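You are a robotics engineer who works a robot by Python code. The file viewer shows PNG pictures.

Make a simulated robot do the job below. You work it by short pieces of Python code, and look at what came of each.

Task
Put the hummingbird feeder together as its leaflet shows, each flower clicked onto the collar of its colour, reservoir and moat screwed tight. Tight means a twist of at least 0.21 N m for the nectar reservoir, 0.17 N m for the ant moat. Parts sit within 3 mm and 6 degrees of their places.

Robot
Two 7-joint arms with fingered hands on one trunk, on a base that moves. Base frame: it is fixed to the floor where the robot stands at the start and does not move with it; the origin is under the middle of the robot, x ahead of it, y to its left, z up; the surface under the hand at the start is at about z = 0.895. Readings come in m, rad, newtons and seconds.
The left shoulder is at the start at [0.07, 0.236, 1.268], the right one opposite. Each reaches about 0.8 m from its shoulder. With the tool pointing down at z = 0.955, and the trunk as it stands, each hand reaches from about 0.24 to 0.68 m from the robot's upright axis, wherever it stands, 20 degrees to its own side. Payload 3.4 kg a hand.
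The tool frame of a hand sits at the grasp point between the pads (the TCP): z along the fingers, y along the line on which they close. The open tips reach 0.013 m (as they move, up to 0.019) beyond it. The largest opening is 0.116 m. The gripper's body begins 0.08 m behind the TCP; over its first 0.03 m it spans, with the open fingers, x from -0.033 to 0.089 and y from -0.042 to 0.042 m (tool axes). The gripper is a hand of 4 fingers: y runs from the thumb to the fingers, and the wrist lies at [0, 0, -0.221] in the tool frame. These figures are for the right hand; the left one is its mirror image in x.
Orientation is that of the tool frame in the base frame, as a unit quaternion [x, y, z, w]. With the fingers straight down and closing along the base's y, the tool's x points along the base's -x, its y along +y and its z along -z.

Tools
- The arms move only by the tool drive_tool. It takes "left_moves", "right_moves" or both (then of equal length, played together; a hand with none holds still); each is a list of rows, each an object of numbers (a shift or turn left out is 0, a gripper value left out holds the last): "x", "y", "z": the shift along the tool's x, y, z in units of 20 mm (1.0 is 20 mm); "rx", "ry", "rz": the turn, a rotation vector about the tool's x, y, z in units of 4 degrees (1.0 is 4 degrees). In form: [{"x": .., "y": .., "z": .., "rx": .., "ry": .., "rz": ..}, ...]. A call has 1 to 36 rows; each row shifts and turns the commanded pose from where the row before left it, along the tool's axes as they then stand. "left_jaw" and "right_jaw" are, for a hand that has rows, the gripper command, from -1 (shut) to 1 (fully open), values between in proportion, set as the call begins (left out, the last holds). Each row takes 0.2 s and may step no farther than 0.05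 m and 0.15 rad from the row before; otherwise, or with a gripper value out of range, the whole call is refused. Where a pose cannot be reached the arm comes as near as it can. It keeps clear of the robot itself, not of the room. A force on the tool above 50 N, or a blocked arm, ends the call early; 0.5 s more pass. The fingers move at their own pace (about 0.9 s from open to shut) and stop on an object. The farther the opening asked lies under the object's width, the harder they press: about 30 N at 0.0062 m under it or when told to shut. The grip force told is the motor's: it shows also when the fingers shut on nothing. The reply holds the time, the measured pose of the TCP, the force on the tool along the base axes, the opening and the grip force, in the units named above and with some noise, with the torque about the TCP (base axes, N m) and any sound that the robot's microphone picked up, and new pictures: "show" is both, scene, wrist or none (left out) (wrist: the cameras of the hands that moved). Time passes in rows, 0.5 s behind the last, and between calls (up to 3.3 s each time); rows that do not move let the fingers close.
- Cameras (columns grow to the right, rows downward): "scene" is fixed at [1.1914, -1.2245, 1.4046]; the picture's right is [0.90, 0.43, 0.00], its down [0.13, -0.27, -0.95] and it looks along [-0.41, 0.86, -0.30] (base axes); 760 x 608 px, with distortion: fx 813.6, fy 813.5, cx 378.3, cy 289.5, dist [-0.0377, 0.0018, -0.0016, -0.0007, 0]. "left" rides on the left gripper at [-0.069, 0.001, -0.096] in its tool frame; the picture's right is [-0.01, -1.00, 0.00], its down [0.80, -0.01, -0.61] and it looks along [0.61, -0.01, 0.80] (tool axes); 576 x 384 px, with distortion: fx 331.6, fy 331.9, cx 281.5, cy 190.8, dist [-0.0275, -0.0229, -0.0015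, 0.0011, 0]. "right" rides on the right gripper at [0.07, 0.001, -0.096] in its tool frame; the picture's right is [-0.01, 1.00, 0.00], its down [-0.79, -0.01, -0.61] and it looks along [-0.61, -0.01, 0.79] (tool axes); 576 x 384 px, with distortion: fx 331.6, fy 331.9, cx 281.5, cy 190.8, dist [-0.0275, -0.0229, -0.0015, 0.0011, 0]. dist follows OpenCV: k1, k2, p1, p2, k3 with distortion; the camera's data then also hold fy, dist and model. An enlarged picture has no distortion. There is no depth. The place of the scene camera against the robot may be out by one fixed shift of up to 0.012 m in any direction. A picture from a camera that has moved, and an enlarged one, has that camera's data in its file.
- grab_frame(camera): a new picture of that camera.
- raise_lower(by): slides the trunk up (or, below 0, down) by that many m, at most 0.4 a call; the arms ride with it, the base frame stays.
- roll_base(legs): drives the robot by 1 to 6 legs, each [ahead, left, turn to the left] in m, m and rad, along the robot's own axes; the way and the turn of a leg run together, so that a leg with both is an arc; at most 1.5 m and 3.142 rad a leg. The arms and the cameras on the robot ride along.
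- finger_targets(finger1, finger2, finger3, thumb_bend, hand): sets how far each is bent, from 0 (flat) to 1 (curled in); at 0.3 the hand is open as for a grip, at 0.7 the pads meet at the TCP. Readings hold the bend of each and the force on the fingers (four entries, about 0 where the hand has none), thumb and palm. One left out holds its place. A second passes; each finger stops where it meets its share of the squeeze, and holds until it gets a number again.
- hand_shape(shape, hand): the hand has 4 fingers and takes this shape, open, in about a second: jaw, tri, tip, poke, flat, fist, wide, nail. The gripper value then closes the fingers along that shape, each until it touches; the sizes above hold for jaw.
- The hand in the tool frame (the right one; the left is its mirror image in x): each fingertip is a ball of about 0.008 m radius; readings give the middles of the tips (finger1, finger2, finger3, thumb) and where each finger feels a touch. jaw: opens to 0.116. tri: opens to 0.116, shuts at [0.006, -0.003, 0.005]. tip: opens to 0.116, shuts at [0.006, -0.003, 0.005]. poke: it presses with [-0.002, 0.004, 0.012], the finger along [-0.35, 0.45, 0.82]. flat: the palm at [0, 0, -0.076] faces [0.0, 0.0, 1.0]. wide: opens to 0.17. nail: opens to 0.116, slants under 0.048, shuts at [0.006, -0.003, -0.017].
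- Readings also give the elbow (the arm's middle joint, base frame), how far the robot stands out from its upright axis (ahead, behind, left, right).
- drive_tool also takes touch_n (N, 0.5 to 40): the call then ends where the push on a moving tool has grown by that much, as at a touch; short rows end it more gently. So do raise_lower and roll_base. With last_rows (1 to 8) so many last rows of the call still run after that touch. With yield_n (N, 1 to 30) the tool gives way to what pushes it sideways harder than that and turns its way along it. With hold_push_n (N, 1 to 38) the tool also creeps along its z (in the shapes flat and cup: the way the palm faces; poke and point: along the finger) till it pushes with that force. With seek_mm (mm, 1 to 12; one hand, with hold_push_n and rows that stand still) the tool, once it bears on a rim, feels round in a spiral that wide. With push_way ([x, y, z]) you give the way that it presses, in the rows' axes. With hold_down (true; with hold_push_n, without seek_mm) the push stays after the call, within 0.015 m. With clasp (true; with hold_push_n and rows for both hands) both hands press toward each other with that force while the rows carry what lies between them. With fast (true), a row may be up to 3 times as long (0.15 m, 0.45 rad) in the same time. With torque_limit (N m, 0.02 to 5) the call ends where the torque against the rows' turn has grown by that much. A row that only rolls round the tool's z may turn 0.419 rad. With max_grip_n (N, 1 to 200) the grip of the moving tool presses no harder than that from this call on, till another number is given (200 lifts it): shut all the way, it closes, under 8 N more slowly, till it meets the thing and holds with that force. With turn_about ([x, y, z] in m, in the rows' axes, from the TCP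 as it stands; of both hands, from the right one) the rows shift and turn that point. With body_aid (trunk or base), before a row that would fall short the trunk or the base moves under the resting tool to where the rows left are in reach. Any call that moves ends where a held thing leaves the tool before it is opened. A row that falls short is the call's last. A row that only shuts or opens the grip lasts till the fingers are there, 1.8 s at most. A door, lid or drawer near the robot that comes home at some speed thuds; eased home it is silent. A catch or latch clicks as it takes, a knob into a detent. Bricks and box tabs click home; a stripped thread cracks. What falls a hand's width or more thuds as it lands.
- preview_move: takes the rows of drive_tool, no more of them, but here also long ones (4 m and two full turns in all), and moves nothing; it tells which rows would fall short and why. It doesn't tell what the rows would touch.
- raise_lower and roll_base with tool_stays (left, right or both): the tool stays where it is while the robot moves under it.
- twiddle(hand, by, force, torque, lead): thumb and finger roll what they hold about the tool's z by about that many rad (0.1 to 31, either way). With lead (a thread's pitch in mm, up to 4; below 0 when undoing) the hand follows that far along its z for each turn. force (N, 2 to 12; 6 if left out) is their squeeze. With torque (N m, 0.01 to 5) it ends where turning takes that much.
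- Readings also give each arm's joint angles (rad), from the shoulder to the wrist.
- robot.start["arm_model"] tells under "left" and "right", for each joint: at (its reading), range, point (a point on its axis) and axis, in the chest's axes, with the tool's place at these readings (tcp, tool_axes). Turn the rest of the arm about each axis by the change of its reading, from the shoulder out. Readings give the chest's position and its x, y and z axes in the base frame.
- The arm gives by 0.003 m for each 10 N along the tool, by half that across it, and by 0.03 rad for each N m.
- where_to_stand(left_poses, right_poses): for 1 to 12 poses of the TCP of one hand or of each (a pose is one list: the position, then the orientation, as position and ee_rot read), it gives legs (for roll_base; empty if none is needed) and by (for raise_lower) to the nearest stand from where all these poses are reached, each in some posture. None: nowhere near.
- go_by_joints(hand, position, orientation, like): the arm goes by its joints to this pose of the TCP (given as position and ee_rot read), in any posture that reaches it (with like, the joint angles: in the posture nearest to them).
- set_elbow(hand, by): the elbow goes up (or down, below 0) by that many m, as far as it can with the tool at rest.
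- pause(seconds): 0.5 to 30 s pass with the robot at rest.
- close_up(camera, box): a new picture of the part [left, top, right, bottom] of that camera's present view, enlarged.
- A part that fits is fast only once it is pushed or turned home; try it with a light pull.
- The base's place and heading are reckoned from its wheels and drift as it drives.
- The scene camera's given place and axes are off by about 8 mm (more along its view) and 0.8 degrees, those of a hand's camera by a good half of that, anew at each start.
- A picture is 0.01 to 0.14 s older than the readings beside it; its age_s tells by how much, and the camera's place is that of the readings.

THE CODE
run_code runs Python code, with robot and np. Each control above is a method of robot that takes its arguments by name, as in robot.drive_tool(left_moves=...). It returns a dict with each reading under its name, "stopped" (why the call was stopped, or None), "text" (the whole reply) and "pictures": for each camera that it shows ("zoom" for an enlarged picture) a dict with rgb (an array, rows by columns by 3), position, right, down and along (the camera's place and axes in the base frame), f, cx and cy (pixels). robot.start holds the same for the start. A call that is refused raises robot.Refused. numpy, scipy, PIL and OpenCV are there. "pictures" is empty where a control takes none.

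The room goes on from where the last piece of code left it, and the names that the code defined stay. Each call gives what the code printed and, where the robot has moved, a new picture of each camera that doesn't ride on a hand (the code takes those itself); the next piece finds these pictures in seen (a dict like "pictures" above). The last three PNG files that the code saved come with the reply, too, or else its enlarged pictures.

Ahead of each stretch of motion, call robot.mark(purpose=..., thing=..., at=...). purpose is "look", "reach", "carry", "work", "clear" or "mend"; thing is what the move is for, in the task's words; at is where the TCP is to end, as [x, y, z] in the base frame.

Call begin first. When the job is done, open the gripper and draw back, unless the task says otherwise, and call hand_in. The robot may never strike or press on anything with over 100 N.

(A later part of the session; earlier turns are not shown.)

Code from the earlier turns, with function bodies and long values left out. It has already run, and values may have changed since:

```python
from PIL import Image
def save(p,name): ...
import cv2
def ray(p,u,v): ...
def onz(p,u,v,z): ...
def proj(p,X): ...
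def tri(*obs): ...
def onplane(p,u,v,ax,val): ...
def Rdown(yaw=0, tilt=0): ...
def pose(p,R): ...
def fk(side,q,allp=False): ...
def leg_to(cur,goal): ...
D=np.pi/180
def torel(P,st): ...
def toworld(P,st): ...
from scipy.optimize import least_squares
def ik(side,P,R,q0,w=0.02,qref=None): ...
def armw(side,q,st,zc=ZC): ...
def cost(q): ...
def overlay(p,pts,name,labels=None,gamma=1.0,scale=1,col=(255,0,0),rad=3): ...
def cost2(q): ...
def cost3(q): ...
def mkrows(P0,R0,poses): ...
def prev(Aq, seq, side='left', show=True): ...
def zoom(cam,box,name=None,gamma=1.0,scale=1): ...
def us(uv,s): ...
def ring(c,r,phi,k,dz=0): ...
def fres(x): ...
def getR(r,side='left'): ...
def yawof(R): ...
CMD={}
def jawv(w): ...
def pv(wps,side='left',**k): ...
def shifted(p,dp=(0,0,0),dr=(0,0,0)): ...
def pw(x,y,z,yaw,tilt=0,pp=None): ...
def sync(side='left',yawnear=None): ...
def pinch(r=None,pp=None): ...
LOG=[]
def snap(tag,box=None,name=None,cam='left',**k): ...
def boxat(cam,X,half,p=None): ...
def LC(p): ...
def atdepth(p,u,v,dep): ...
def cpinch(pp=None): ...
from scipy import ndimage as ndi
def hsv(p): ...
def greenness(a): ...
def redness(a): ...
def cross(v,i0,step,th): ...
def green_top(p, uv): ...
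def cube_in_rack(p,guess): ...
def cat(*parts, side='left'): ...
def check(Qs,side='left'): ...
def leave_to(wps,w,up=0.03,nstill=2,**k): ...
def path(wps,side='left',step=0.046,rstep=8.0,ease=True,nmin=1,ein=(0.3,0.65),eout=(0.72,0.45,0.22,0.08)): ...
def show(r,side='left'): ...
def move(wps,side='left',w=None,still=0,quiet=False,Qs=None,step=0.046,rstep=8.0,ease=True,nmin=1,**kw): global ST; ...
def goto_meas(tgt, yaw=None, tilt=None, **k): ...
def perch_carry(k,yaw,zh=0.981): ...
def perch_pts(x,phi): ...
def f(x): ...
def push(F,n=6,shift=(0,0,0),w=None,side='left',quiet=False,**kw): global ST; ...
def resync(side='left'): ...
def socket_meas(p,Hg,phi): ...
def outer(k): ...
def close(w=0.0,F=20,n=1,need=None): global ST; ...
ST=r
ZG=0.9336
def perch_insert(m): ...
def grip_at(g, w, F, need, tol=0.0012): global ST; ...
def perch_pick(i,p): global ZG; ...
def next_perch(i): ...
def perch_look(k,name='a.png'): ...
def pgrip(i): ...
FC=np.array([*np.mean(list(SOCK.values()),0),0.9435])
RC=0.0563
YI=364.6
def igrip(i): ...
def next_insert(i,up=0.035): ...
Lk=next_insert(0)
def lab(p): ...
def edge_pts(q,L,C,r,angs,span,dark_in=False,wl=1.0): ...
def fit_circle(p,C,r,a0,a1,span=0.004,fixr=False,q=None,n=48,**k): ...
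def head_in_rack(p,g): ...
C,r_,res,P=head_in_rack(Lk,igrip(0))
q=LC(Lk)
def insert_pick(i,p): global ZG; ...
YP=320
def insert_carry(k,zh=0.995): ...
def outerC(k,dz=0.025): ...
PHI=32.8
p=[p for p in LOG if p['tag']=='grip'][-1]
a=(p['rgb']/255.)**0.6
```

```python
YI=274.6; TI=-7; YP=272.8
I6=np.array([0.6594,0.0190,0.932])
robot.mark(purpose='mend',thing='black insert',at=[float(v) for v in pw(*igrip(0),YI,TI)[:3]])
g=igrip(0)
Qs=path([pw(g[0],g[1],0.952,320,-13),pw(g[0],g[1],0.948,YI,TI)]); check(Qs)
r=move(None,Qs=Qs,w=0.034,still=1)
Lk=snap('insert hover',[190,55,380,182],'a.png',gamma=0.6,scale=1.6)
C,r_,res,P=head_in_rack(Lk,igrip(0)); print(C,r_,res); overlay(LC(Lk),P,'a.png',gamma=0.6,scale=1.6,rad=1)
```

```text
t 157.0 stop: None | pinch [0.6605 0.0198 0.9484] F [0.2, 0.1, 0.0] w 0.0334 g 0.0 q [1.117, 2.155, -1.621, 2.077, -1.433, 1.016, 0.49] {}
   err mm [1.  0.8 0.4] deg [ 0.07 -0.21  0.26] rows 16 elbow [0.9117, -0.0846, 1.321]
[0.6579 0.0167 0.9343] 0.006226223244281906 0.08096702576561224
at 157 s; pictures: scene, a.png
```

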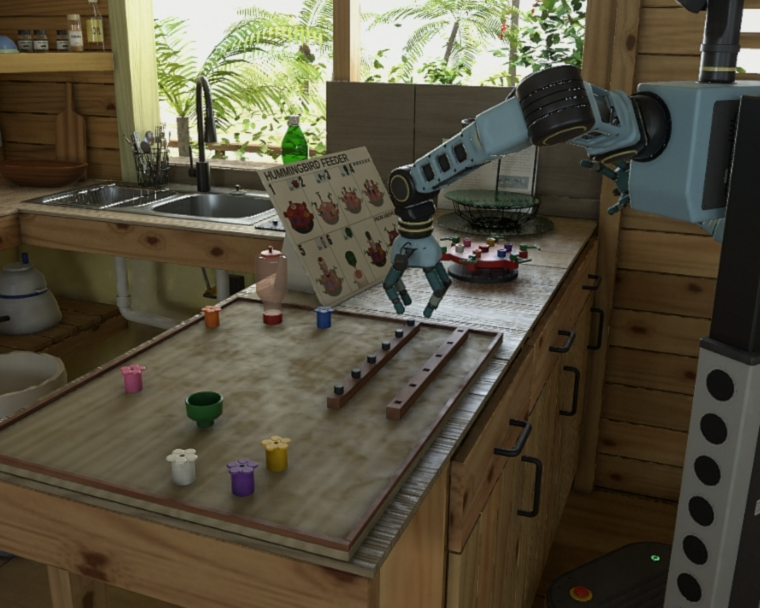

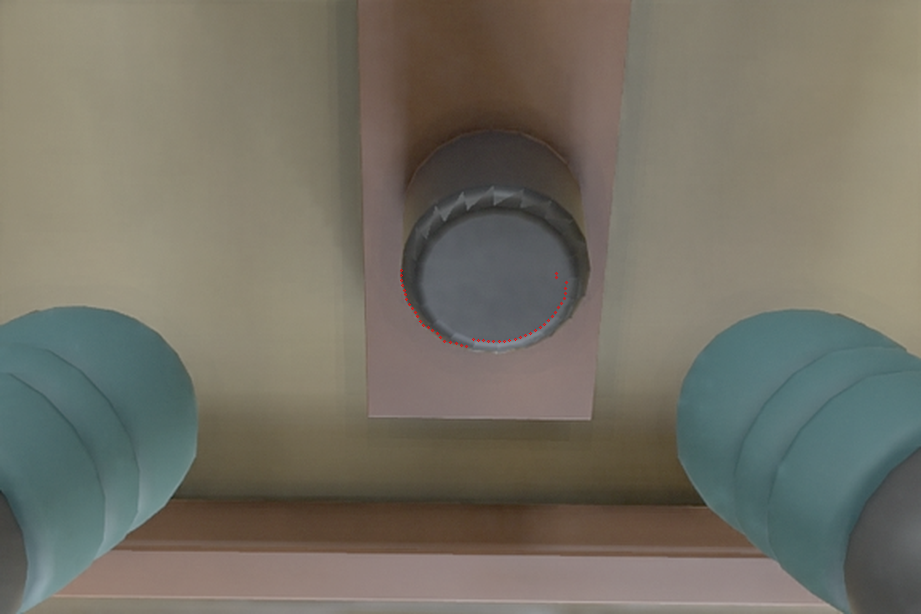

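```python
def edge_pts(q,L,C,r,angs,span,dark_in=False,wl=1.0,wv=None):
    out=[]; H,W=L.shape[:2]
    for a in angs:
        e=np.array([np.cos(a),np.sin(a),0]); t=np.linspace(-span,span,61)
        uv=proj(q,C+np.outer(r+t,e))
        if uv.min()<1 or uv[:,0].max()>W-2 or uv[:,1].max()>H-2: continue
        v=np.stack([ndi.map_coordinates(L[...,c],[uv[:,1],uv[:,0]],order=1) for c in range(3)],1)*[wl,1,1]
        g=np.gradient(v,axis=0); s=g@np.asarray(wv,float) if wv is not None else (g[:,0] if dark_in else np.linalg.norm(g,axis=1))
        s=ndi.gaussian_filter1d(s,1.0); i=int(np.argmax(s[2:-2]))+2
        dd=(s[i-1]-s[i+1])/(2*(s[i-1]-2*s[i]+s[i+1])-1e-9); dd=np.clip(dd,-1,1)
        out.append(C+(r+t[i]+dd*(t[1]-t[0]))*e)
    return np.array(out)
H1=[p for p in LOG if p['tag']=='insert hover'][0]; H2=Lk
C2,r2,res,P=fit_circle(H2,[*onz(LC(H2),*us((496,268),1.6),0.9343)[:2],0.9343],0.0068,YI+85,YI+275,span=0.002,wv=[0.3,1,0.5]); print(C2,r2,res)
overlay(LC(H2),P,'a.png',gamma=0.6,scale=1.6,rad=1)
C1=np.array([0.6594,0.019,0.9343])
for nm,a,b in [('head',proj(LC(H1),C1),proj(LC(H2),C2)),('corner +x',us((151,122),1.6),us((368,416),1.6)),('corner -x',us((185,328),1.6),us((591,419),1.6))]:
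    print(nm,tri((LC(H1),*a),(LC(H2),*b)), onz(LC(H1),*a,0.925),onz(LC(H2),*b,0.925))
for p,uv in ((H1,(443,495)),(H2,(438,423))):
    q=LC(p); X=atdepth(q,*us(uv,1.6),0.1106); print('finger mid in tool',getR(p['ST']).inv().apply(X-p['ST']['left_position']),p['ST']['left_fingertips'][0],p['ST']['left_fingertips'][3])
snap('s',boxat('scene',[0.66,0.019,0.94],25),'b.png',cam='scene',gamma=0.6,scale=1.4);
```

```text
[0.6572 0.0163 0.9343] 0.007005066358514435 0.04126988867129717
head (array([0.6567, 0.0186, 0.931 ]), [np.float64(0.00034287526636998745), np.float64(0.0003428752663701369)]) [0.6507 0.0184 0.925 ] [0.6563 0.0218 0.925 ]
corner +x (array([0.6657, 0.0392, 0.9221]), [np.float64(5.7119048357162316e-05), np.float64(5.711904835713662e-05)]) [0.6678 0.0389 0.925 ] [0.6658 0.0371 0.925 ]
corner -x (array([0.6457, 0.0378, 0.9218]), [np.float64(2.8876501341342202e-05), np.float64(2.88765013412929e-05)]) [0.6488 0.0374 0.925 ] [0.6463 0.0355 0.925 ]
finger mid in tool [-0.0193  0.0015  0.0061] [-0.0195, 0.0252, 0.0047] [-0.0176, -0.0247, 0.0038]
finger mid in tool [-0.0189  0.0005  0.0047] [-0.0188, 0.0253, 0.0057] [-0.0192, -0.0252, 0.0047]
at 157 s; pictures: a.png, b.png
```

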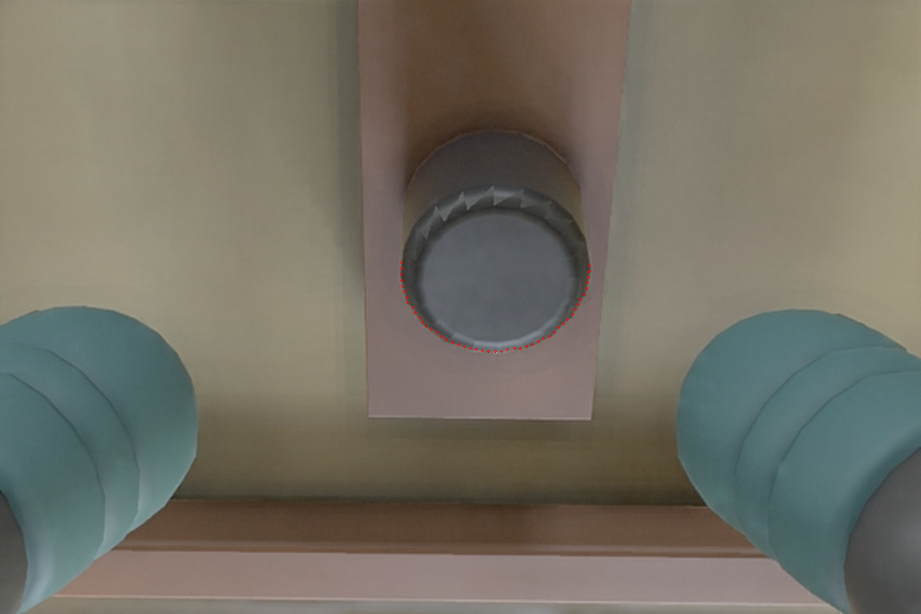

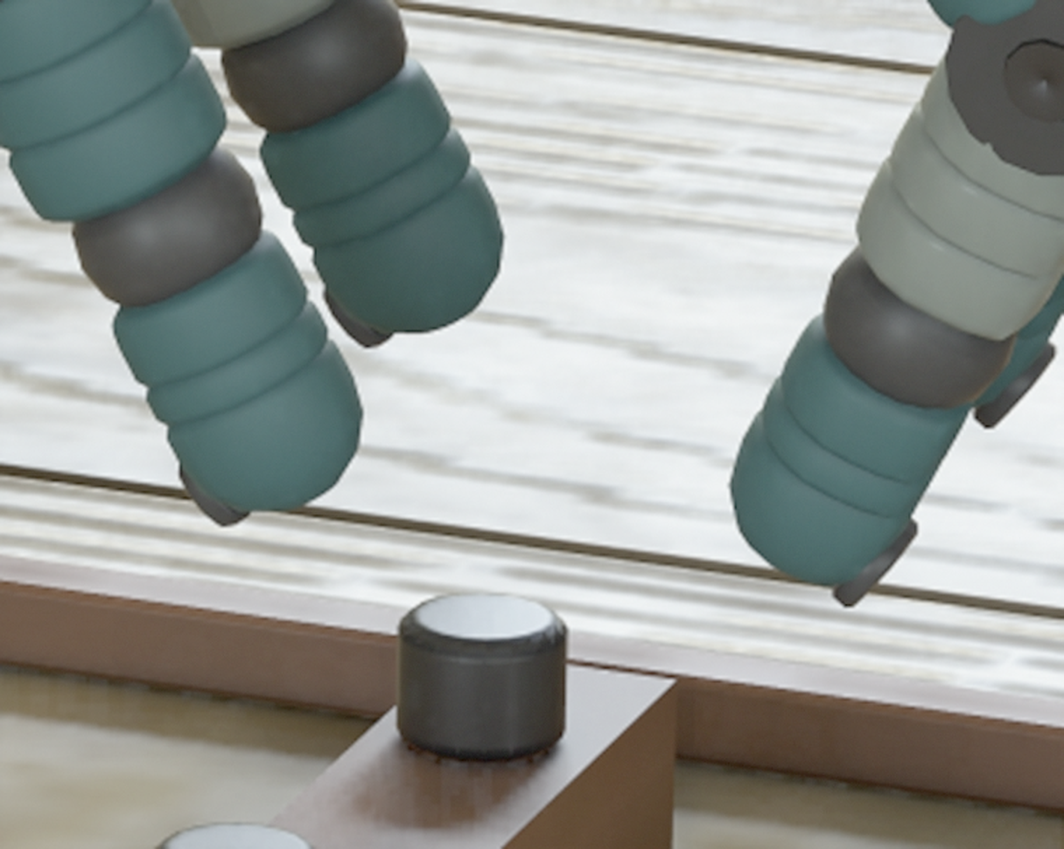

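```python
I6=np.array([0.6567,0.0186,0.929])
g=np.array([0.6565,0.0186,0.9292])
resync(); r=goto_meas(g,step=0.008,still=1)
snap('s',boxat('scene',[0.66,0.019,0.935],25),'b.png',cam='scene',gamma=0.6,scale=1.2)
if np.linalg.norm(pinch()-g)>0.0012: r=goto_meas(g)
r=close(0.0085,10,need=6); print(r.get('left_touch'))
snap('grip',[205,70,355,170],'a.png',gamma=0.6,scale=1.5); snap('s',boxat('scene',[0.66,0.019,0.935],25),'c.png',cam='scene',gamma=0.6,scale=1.2);
```

```text
t 158.1 stop: None | pinch [0.6577 0.019  0.9298] F [-0.4, 0.2, -0.2] w 0.0334 g 0.1 q [1.105, 2.11, -1.662, 2.039, -1.447, 0.965, 0.49] {}
   err mm [1.2 0.4 0.6] deg [ 0.07 -0.21  0.26] rows 4 elbow [0.9019, -0.0829, 1.3181]
t 158.7 stop: None | pinch [0.6562 0.0189 0.9286] F [0.5, 0.2, 0.3] w 0.0334 g 0.0 q [1.103, 2.105, -1.662, 2.032, -1.447, 0.965, 0.489] {}
   err mm [0.8 0.8 0. ] deg [-0.01 -0.31  0.42] rows 1 elbow [0.8993, -0.0826, 1.3146]
t 160.1 stop: None | pinch [0.6562 0.0191 0.9289] F [0.4, 0.1, 0.1] w 0.0096 g 8.4 q [1.103, 2.105, -1.662, 2.032, -1.447, 0.965, 0.49] {'left_mean force': [-0.2, 0.1, 0.04]}
   tips [[-0.0203, 0.0133, 0.0039], [0.0188, 0.0063, 0.0025], [0.019, -0.0062, 0.0022], [-0.0195, -0.0117, 0.0043]] [8.2, 0.0, 0.1, 0.0, 8.2, 0.1]
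[[-0.0205, 0.0066, 0.004], None, None, [-0.0195, -0.0067, 0.0041]]
at 160 s; pictures: scene, b.png, a.png, c.png
```

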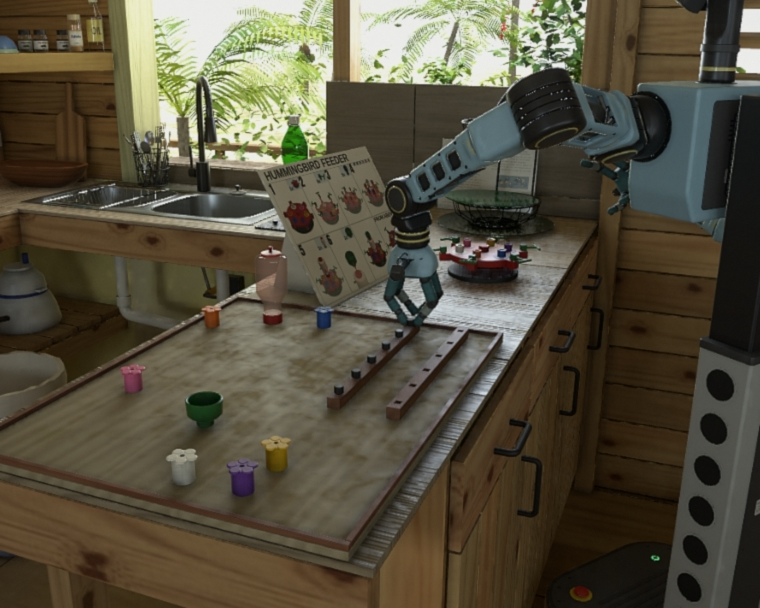

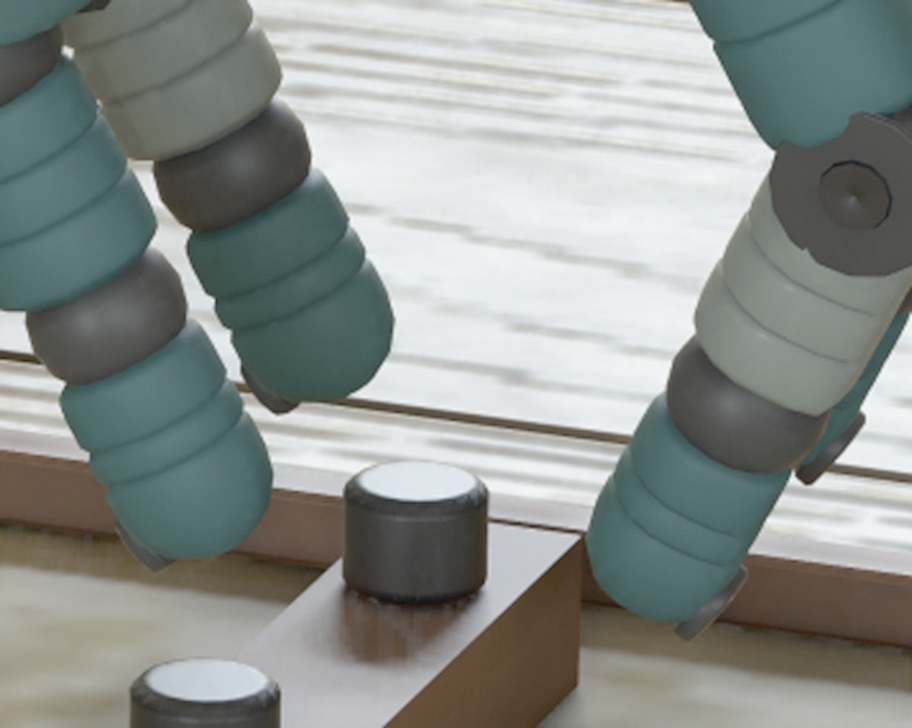

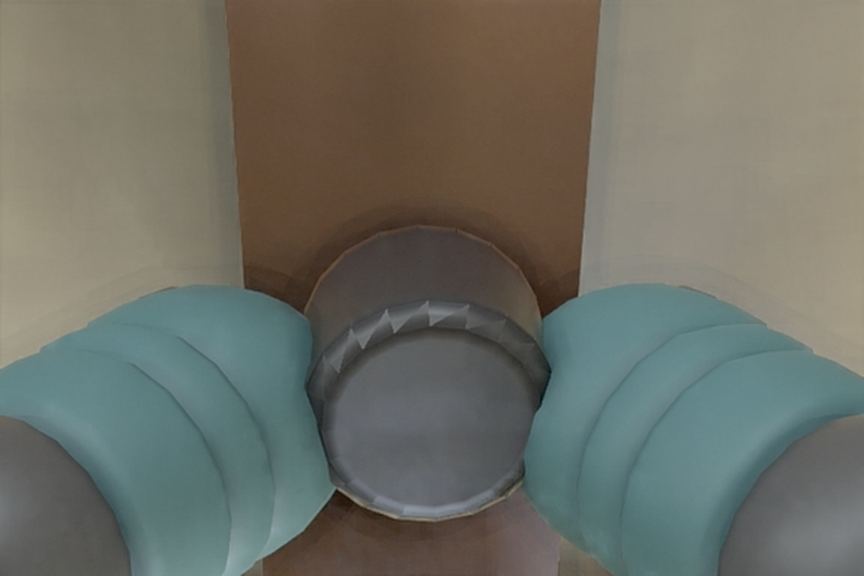

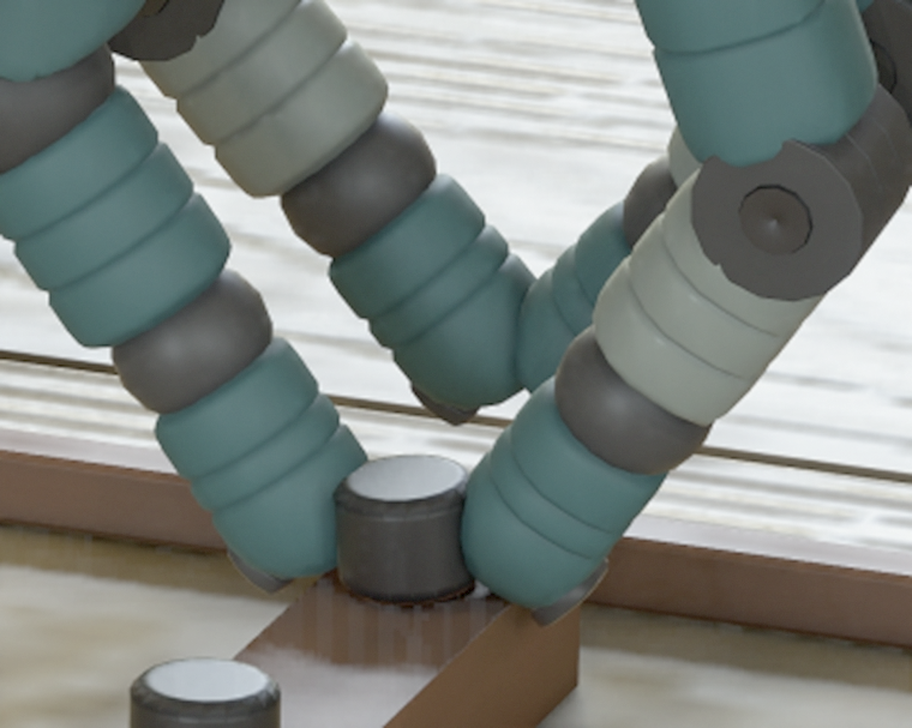

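```python
def insert_carry(k,zh=0.992):
    S=ring(FC,RC,PHI*D,k); c=cpinch(); y0=CMD['left']['yaw']
    robot.mark(purpose='carry',thing='black insert',at=[float(v) for v in pw(S[0],S[1],0.967,YP,TI)[:3]])
    e=np.array(pw(S[0],S[1],1.022,YP,TI)); s0=np.array(pw(c[0],c[1],c[2]+0.048,y0,TI))
    mid=(e+s0)/2; mid[2]=1.035
    Qs=cat(([pw(*(c+[0,0,0.02]),y0,TI)],dict(step=0.01,ease=False)),([tuple(s0),tuple(mid),tuple(e),pw(S[0],S[1],zh,YP,TI)],dict(ein=(0.6,))))
    check(Qs); r=move(None,Qs=Qs,still=2); assert r['stopped'] is None; return r
ZG=pinch()[2]
r=insert_carry(3,zh=0.994)
Lq=snap('insert over',[205,55,355,170],'a.png',gamma=0.6,scale=2); Sq,Rq=outerC(3)
```

```text
t 162.7 stop: stopped in row 11 (left hand): the held thing left the tool; the comma | pinch [0.6255 0.2163 1.0272] F [0.1, -0.2, 0.0] w 0.0076 g 0.1 q [1.063, 1.655, -1.121, 2.175, -1.518, 1.398, 1.148] {'heard': 'thud'}
   err mm [  41.8 -233.2   33.1] deg [-0.26 -0.17  1.17] rows 19 elbow [0.7919, -0.044, 1.2732]
Traceback (most recent call last):
  File "code63", line 10, in <module>
    r=insert_carry(3,zh=0.994)
  File "code63", line 8, in insert_carry
    check(Qs); r=move(None,Qs=Qs,still=2); assert r['stopped'] is None; return r
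                                                  ^^^^^^^^^^^^^^^^^^^^
AssertionError
at 163 s; pictures: scene
```

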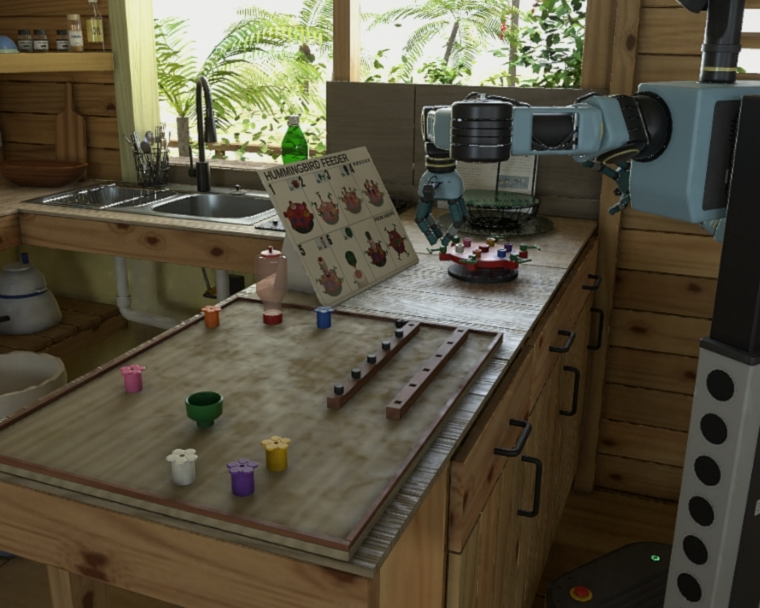

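```python
sync(yawnear=274); print(ST['text'])
Sa=snap('s',[375,305,435,350],'a.png',cam='scene',gamma=0.6,scale=1.3)
Ra=snap('r',boxat('right',[0.63,0.04,0.91],60),'b.png',cam='right',gamma=0.7,scale=1.6)
snap('l',None,'c.png');
```

```text
time: 162.7
left_position: [0.6242, 0.2345, 1.0344]
left_ee_rot: [0.681, 0.73, 0.041, -0.042]
left_contact_force: [0.1, -0.2, 0.0]
left_wrist_torque: [0.04, 0.01, -0.01]
left_grip_width: 0.0076
left_gripper_force: 0.1
left_shape: tip
left_bend: [0.67, 0.67, 0.67, 0.67]
left_finger forces: [0.1, 0.0, 0.0, 0.0, 0.1, 0.1]
left_fingertips: [[-0.0188, 0.0119, 0.0045], [0.019, 0.0117, 0.005], [0.02, -0.012, 0.0051], [-0.0183, -0.0125, 0.0048]]
left_joint angles: [1.063, 1.655, -1.121, 2.175, -1.518, 1.398, 1.148]
left_elbow: [0.7919, -0.044, 1.2732]
right_position: [0.859, 0.6237, 1.1021]
right_ee_rot: [0.562, -0.389, 0.111, 0.721]
right_contact_force: [-0.4, 0.5, -1.0]
right_wrist_torque: [-0.01, 0.01, 0.0]
right_grip_width: 0.1157
right_gripper_force: 0.1
right_shape: jaw
right_bend: [0.3, 0.3, 0.3, 0.3]
right_finger forces: [0.0, 0.1, 0.0, 0.1, 0.0, 0.0]
right_fingertips: [[0.0189, 0.0656, 0.0045], [-0.0182, 0.0664, 0.0048], [-0.019, -0.0661, 0.0051], [0.0188, -0.066, 0.0048]]
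right_joint angles: [0.03, 0.241, 0.093, 1.906, -1.213, 1.648, 2.714]
right_elbow: [1.1983, 0.6642, 1.0009]
left joints allow a turn about the tool's z of: [4.014, -1.745]
trunk travel left (down, up): [-0.772, 0.168]
robot x, y, heading: [1.1328, 0.3475, 2.587]
stands out: [0.447, 0.263, 0.577, 0.36]
chest position: [1.1288, 0.3457, 1.2657]
chest axes: [[-0.8491, 0.5282, 0.0008], [-0.5282, -0.8491, -0.0014], [-0.0001, -0.0017, 1.0]]
heard: thud
stopped in row 11 (left hand): the held thing left the tool; the commanded pose is now the measured one
at 163 s; pictures: a.png, b.png, c.png
```

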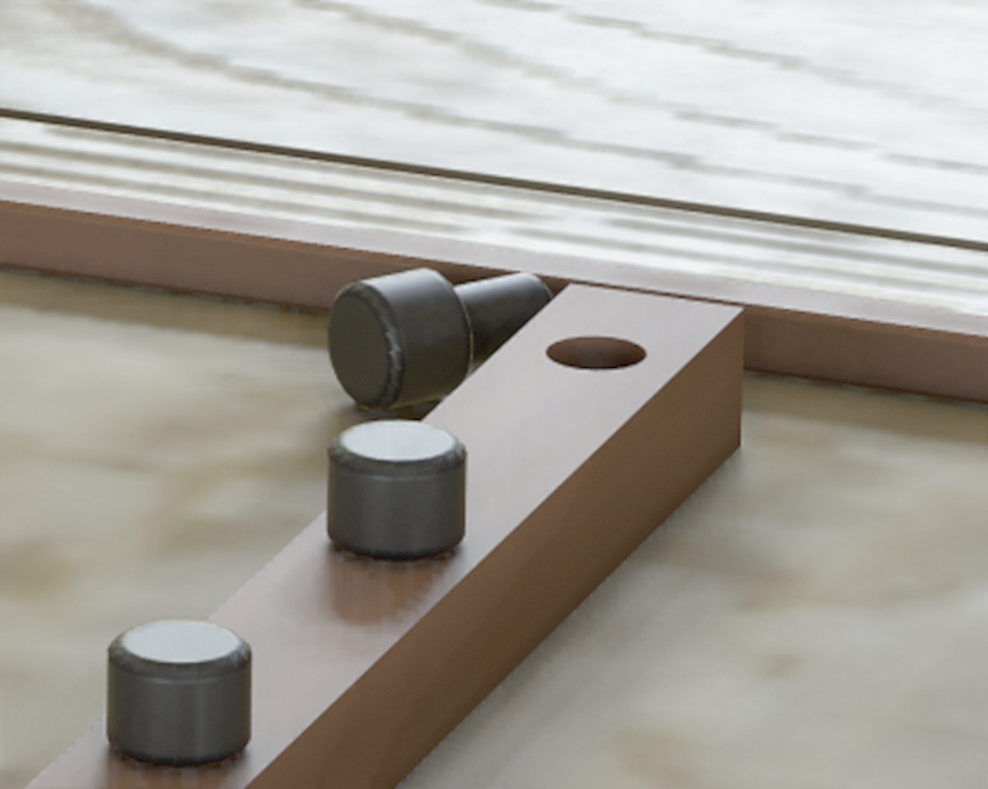

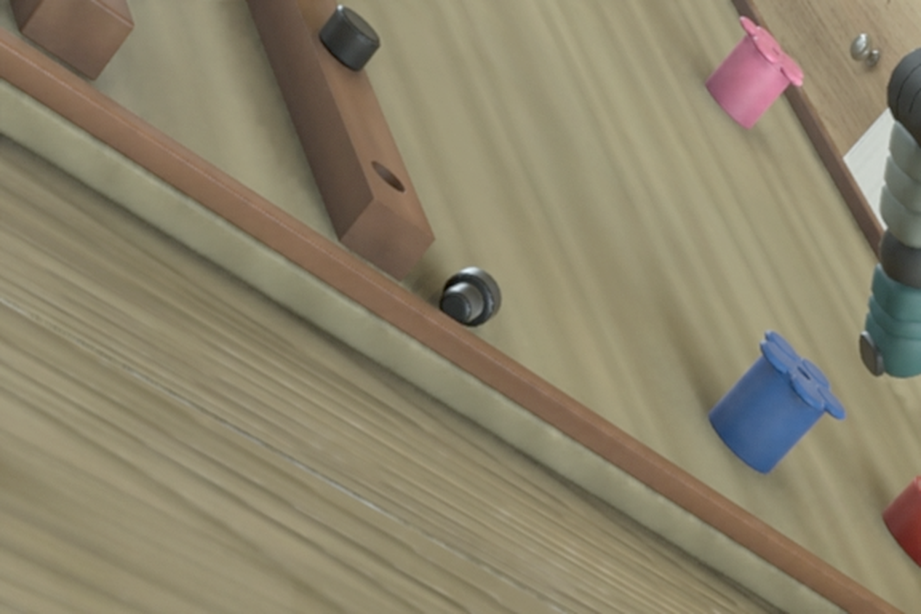

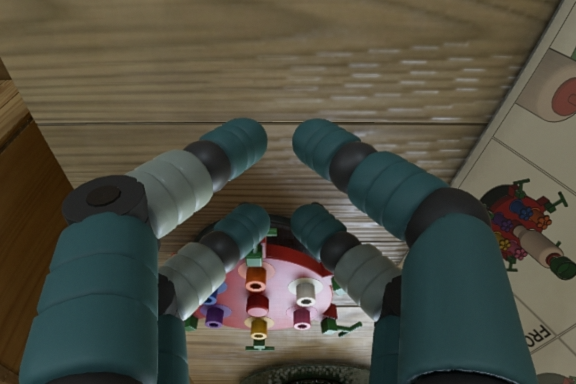

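```python
robot.mark(purpose='mend',thing='black insert',at=[0.66,-0.03,0.96])
r=robot.hand_shape(shape='nail',hand='left'); ST=r; show(r); print(r['left_fingertips'],r['left_bend'])
g=igrip(1)
Qs=path([pw(0.65,0.06,1.01,YI,TI),pw(g[0],g[1],0.975,YI,TI)]); check(Qs)
r=move(None,Qs=Qs,w=0.026,still=2); print(r['left_fingertips'],r['left_bend'])
Sa=snap('s',boxat('scene',[0.66,-0.02,0.965],45),'a.png',cam='scene',gamma=0.6,scale=1.5)
Lb_=snap('l',None,'b.png'); Lc_=snap('l',[170,50,410,260],'c.png',gamma=0.6,scale=2)
```

```text
t 163.6 stop: None | pinch [0.6227 0.2173 1.0268] F [-0.2, 0.0, -1.1] w 0.1159 g 0.1 q [1.063, 1.651, -1.119, 2.168, -1.518, 1.401, 1.147] {}
[[-0.0194, 0.0626, 0.0057], [0.0191, 0.0634, 0.0064], [0.0191, -0.0634, 0.0066], [-0.0187, -0.0636, 0.006]] [0.32, 0.32, 0.32, 0.3]
t 166.2 stop: None | pinch [ 0.6594 -0.0445  0.9739] F [0.0, -0.5, 0.1] w 0.0263 g 0.0 q [1.091, 2.25, -1.574, 1.941, -1.285, 1.079, 0.227] {'left_mean force': [-0.26, -0.09, 0.1]}
   err mm [-2.2 -1.3 -1.2] deg [-0.1  -0.03 -0.21] rows 12 elbow [0.9351, -0.0805, 1.3295]
[[-0.0189, 0.0215, -0.0183], [0.0187, 0.0208, -0.0166], [0.0183, -0.0207, -0.0176], [-0.0197, -0.0214, -0.0172]] [0.65, 0.65, 0.65, 0.48]
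at 166 s; pictures: scene, a.png, b.png, c.png
```

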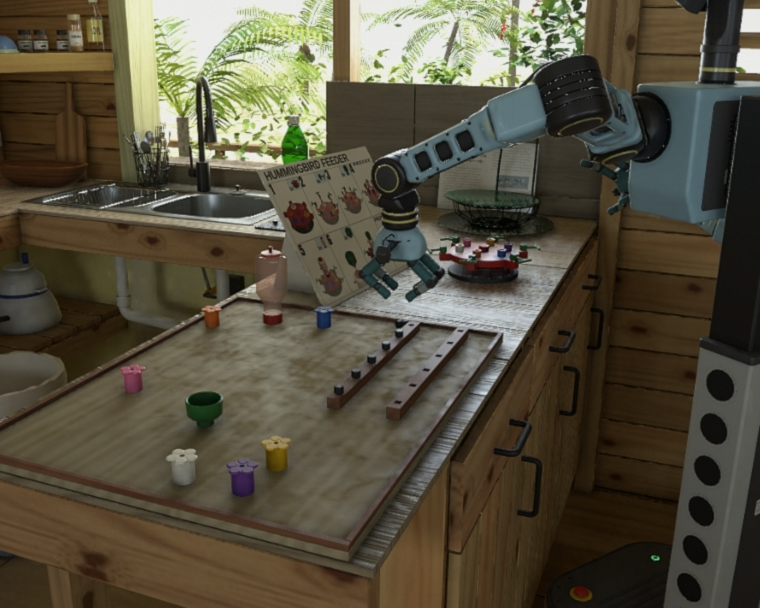

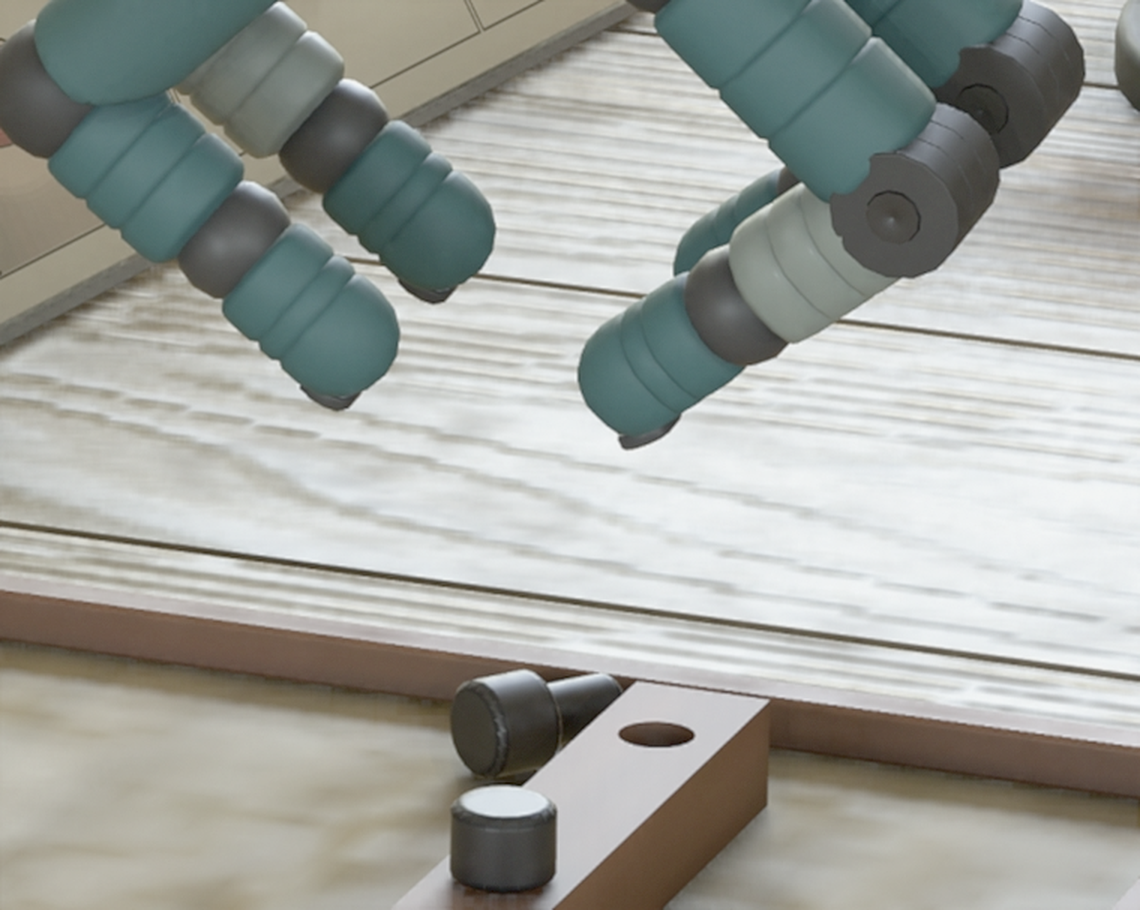

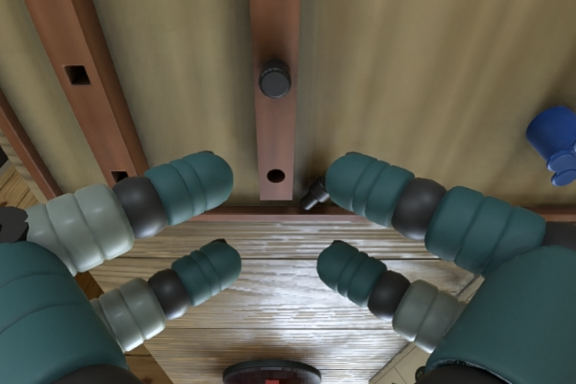

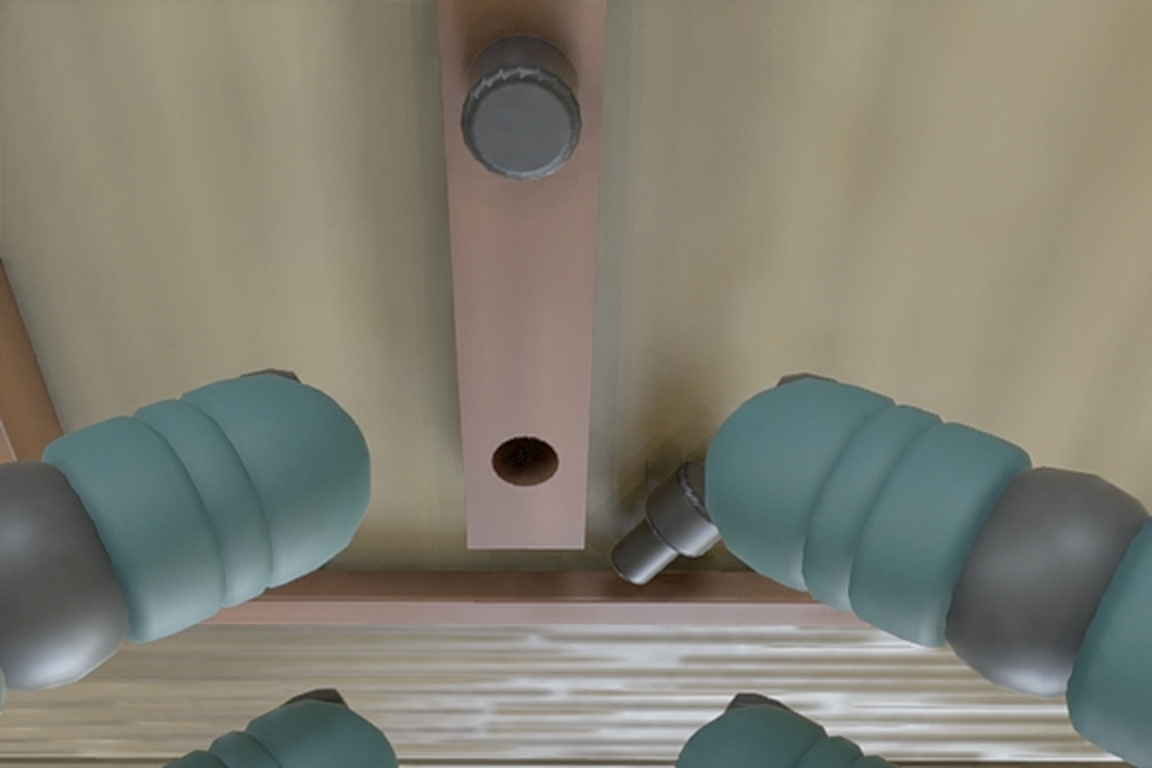

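```python
PP=np.array([-0.019,0,-0.0175]); TI=-9
q=LC(Lc_); P0=np.array(ST['left_position']); R0_=getR(ST)
for t in ST['left_fingertips']: print((proj(q,P0+R0_.apply(t))+0.5)*2-0.5, 0.008*q['f']*2/((P0+R0_.apply(t)-q['position'])@q['along']))
def head_in_rack(p,g):
    q=LC(p); A_=lab(p); y=CMD['left']['yaw']; best=None
    # coarse search: grey disc on the reddish rack
    for dx in np.arange(-0.006,0.0061,0.001):
        for dy in np.arange(-0.006,0.0061,0.001):
            C=np.array([g[0]+dx,g[1]+dy,0.9315]); an=np.linspace(y+90,y+270,15)*D; E=np.c_[np.cos(an),np.sin(an),0*an]
            a=proj(q,C+E*0.0058); b=proj(q,C+E*0.0079)
            s=np.mean(ndi.map_coordinates(A_[...,1],[b[:,1],b[:,0]],order=1)-ndi.map_coordinates(A_[...,1],[a[:,1],a[:,0]],order=1))
            if best is None or s>best[0]: best=(s,C)
    return fit_circle(p,best[1],0.007,y+85,y+275,span=0.0015,wv=[0.3,1,0.5])
p=snap('insert hover',[225,40,325,110]); C,r_,res,P=head_in_rack(p,igrip(1)); print(C,r_,res,igrip(1)); overlay(LC(p),P,'a.png',gamma=0.6,scale=1.3,rad=1)
print('empty hole',onz(q,*us((525,461),2),0.9222))
Lfall=snap('fallen',[280,155,360,225],'b.png',gamma=0.6,scale=2); print(pinch())
```

```text
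[275.152  484.8252] 103.86391233083287
[334.4865 788.1627] 82.37298331246468
[763.2417 795.9129] 82.90600735223217
[830.0974 472.0879] 103.10359063910025
[ 0.6629 -0.0442  0.9315] 0.007126638484425917 0.027113555123664534 [ 0.6617 -0.0432  0.929 ]
empty hole [0.658  0.0169 0.9222]
[ 0.6596 -0.0472  0.9962]
at 166 s; pictures: a.png, b.png
```

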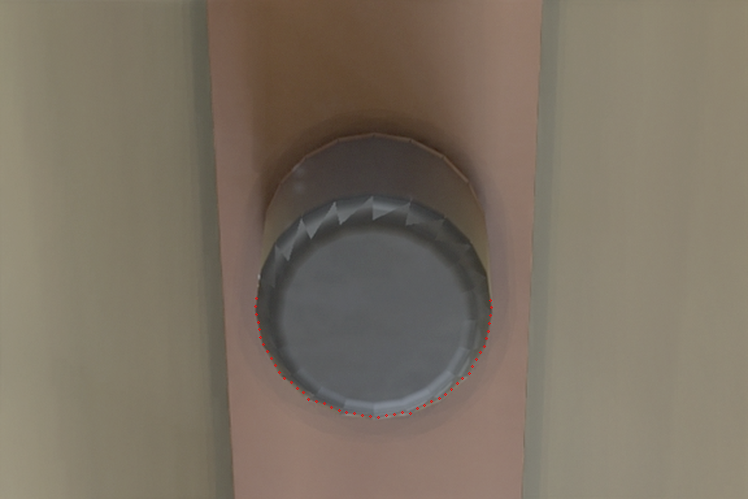

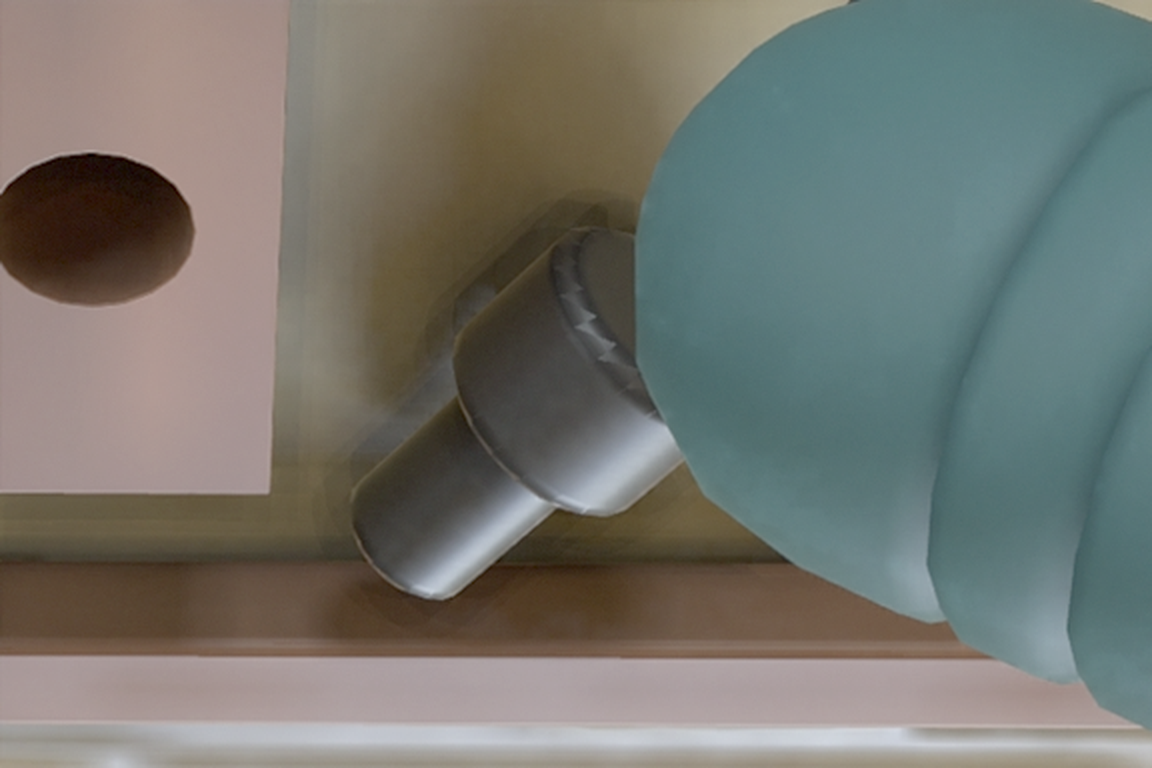

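```python
ZH=0.9343
def head_xy(p,g):
    C,r_,res,P=head_in_rack(p,g); q=LC(p); C=onz(q,*proj(q,C),ZH)
    return C-0.0009*getR(ST).apply([0,1,0]),r_,res
C,r_,res=head_xy(p,igrip(1)); print(C)
robot.mark(purpose='reach',thing='black insert',at=[float(v) for v in pw(C[0],C[1],0.930,YI,TI)[:3]])
resync(); r=goto_meas([C[0],C[1],0.9445],tilt=TI,step=0.015,still=2)
p=snap('insert hover',[215,95,345,215]); C,r_,res=head_xy(p,C+[0,0.002,0]); print(C,r_,res)
g=np.array([C[0],C[1],0.9302]); assert res<0.15
r=goto_meas(g,step=0.008,still=2); print(r['left_fingertips'])
Lg1=snap('pre',[205,125,355,225],'a.png',gamma=0.6,scale=2); snap('s',boxat('scene',g+[0,0,0.004],25),'b.png',cam='scene',gamma=0.6,scale=1.3);
print([ (proj(LC(Lg1),X)+0.5)*2-0.5 for X in (pinch(),np.array([pinch()[0],pinch()[1],0.935]))])
```

```text
[ 0.6621 -0.0457  0.9343]
t 168.1 stop: None | pinch [ 0.6634 -0.044   0.9453] F [0.9, -0.1, -0.4] w 0.0263 g 0.0 q [1.112, 2.164, -1.735, 1.88, -1.288, 0.942, 0.192] {'left_mean force': [0.22, 0.21, 0.04]}
   err mm [1.4 1.7 0.7] deg [-0.15 -0.11 -0.14] rows 9 elbow [0.9178, -0.0829, 1.3164]
[ 0.6622 -0.0462  0.9343] 0.0071152824716863815 0.04502588742412829
t 169.0 stop: None | pinch [ 0.6595 -0.0474  0.9308] F [-0.6, 0.1, 0.0] w 0.0263 g 0.1 q [1.11, 2.129, -1.773, 1.847, -1.285, 0.904, 0.178] {'left_mean force': [-0.08, 0.06, -0.46]}
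   err mm [-1.3  0.5  1.3] deg [-0.15 -0.11 -0.14] rows 4 elbow [0.9076, -0.0847, 1.3132]
[[-0.0189, 0.0215, -0.0183], [0.0187, 0.0208, -0.0166], [0.0183, -0.0207, -0.0176], [-0.0197, -0.0214, -0.0172]]
[array([641.7454, 442.9942]), array([642.6075, 527.3356])]
at 169 s; pictures: scene, a.png, b.png
```

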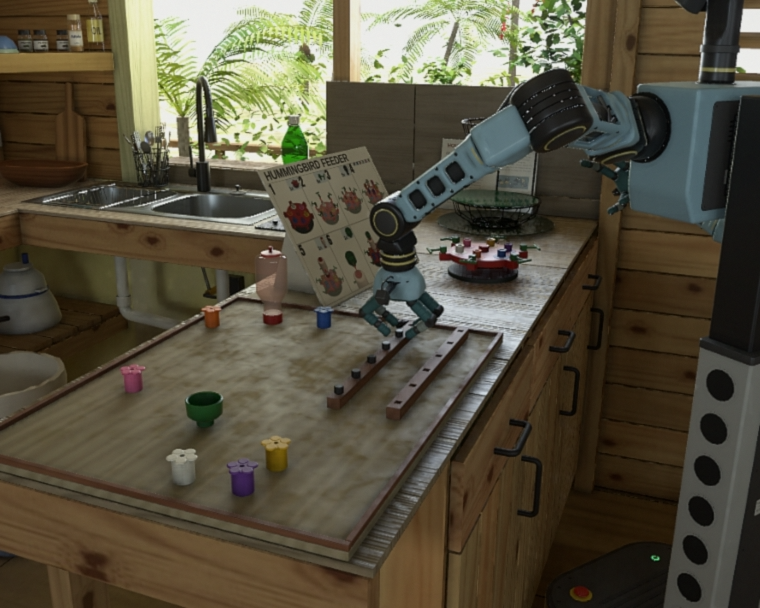

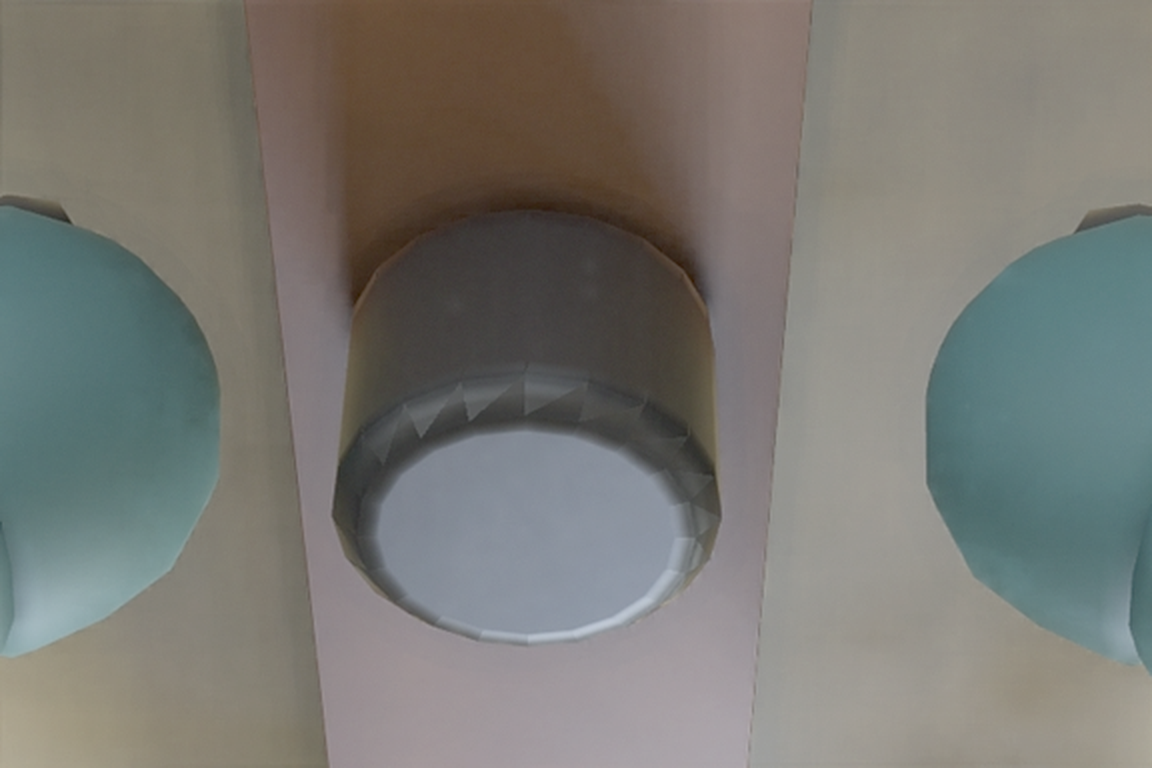

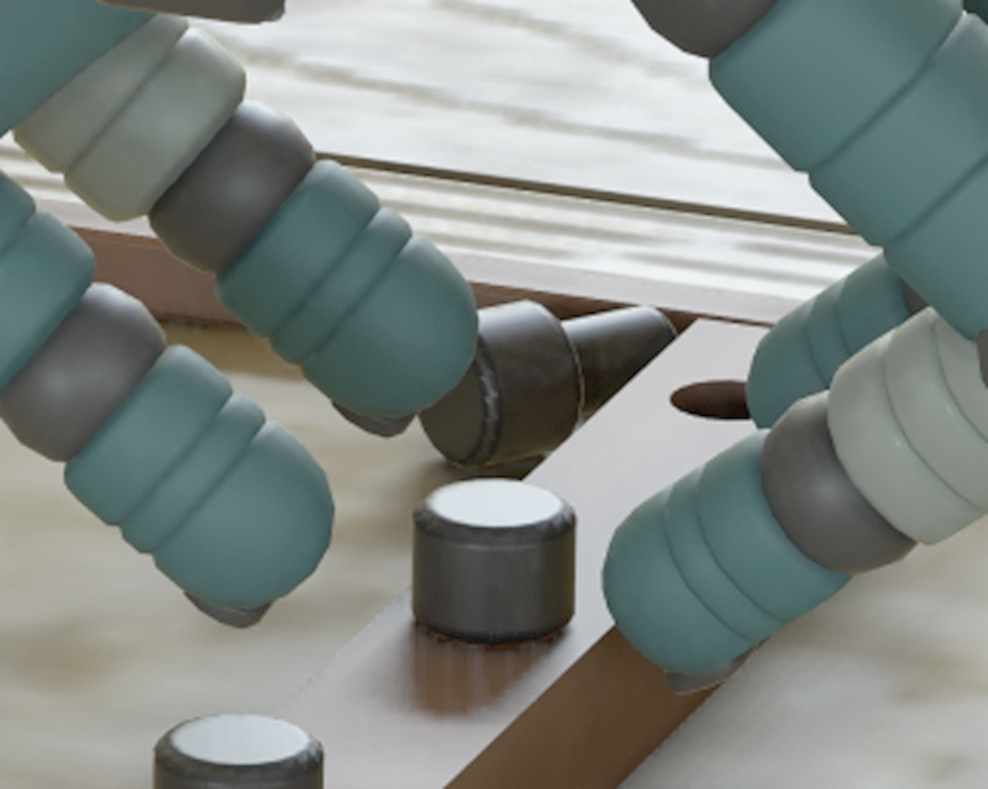

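```python
r=move([pw(*(cpinch()+[0.0017,0.0010,-0.0008]),YI,TI)],still=1)
def head_rel(name=None):
    p=snap('pre',[205,125,355,225],name,gamma=0.6,scale=1.5); q=LC(p); C=pinch().copy(); C[2]=ZH
    C,r_,res,P=fit_circle(p,C,0.007,YI+85,YI+275,span=0.002,wv=[0.3,1,0.5])
    d=C-0.0019*getR(ST).apply([0,1,0])-pinch(); print('head-pinch mm',(d*1000).round(2),round(r_*1000,2),round(res,2)); return d
p=Lg1; C,r_,res,P=fit_circle(p,[0.6612,-0.0463,ZH],0.007,YI+85,YI+275,span=0.002,wv=[0.3,1,0.5]); print('before',C-pinch(p['ST']),r_,res)
d=head_rel('a.png')
```

```text
t 169.8 stop: None | pinch [ 0.6624 -0.0448  0.9286] F [-0.9, 0.4, -0.7] w 0.0263 g 0.1 q [1.107, 2.133, -1.777, 1.855, -1.288, 0.895, 0.183] {}
   err mm [-0.1  2.1 -0.1] deg [-0.15 -0.11 -0.14] rows 2 elbow [0.9101, -0.084, 1.3155]
before [ 0.004  -0.0026  0.0035] 0.009345480878440905 0.25477297481868877
head-pinch mm [-1.24 -0.2   5.73] 6.91 0.14
at 170 s; pictures: scene, a.png
```

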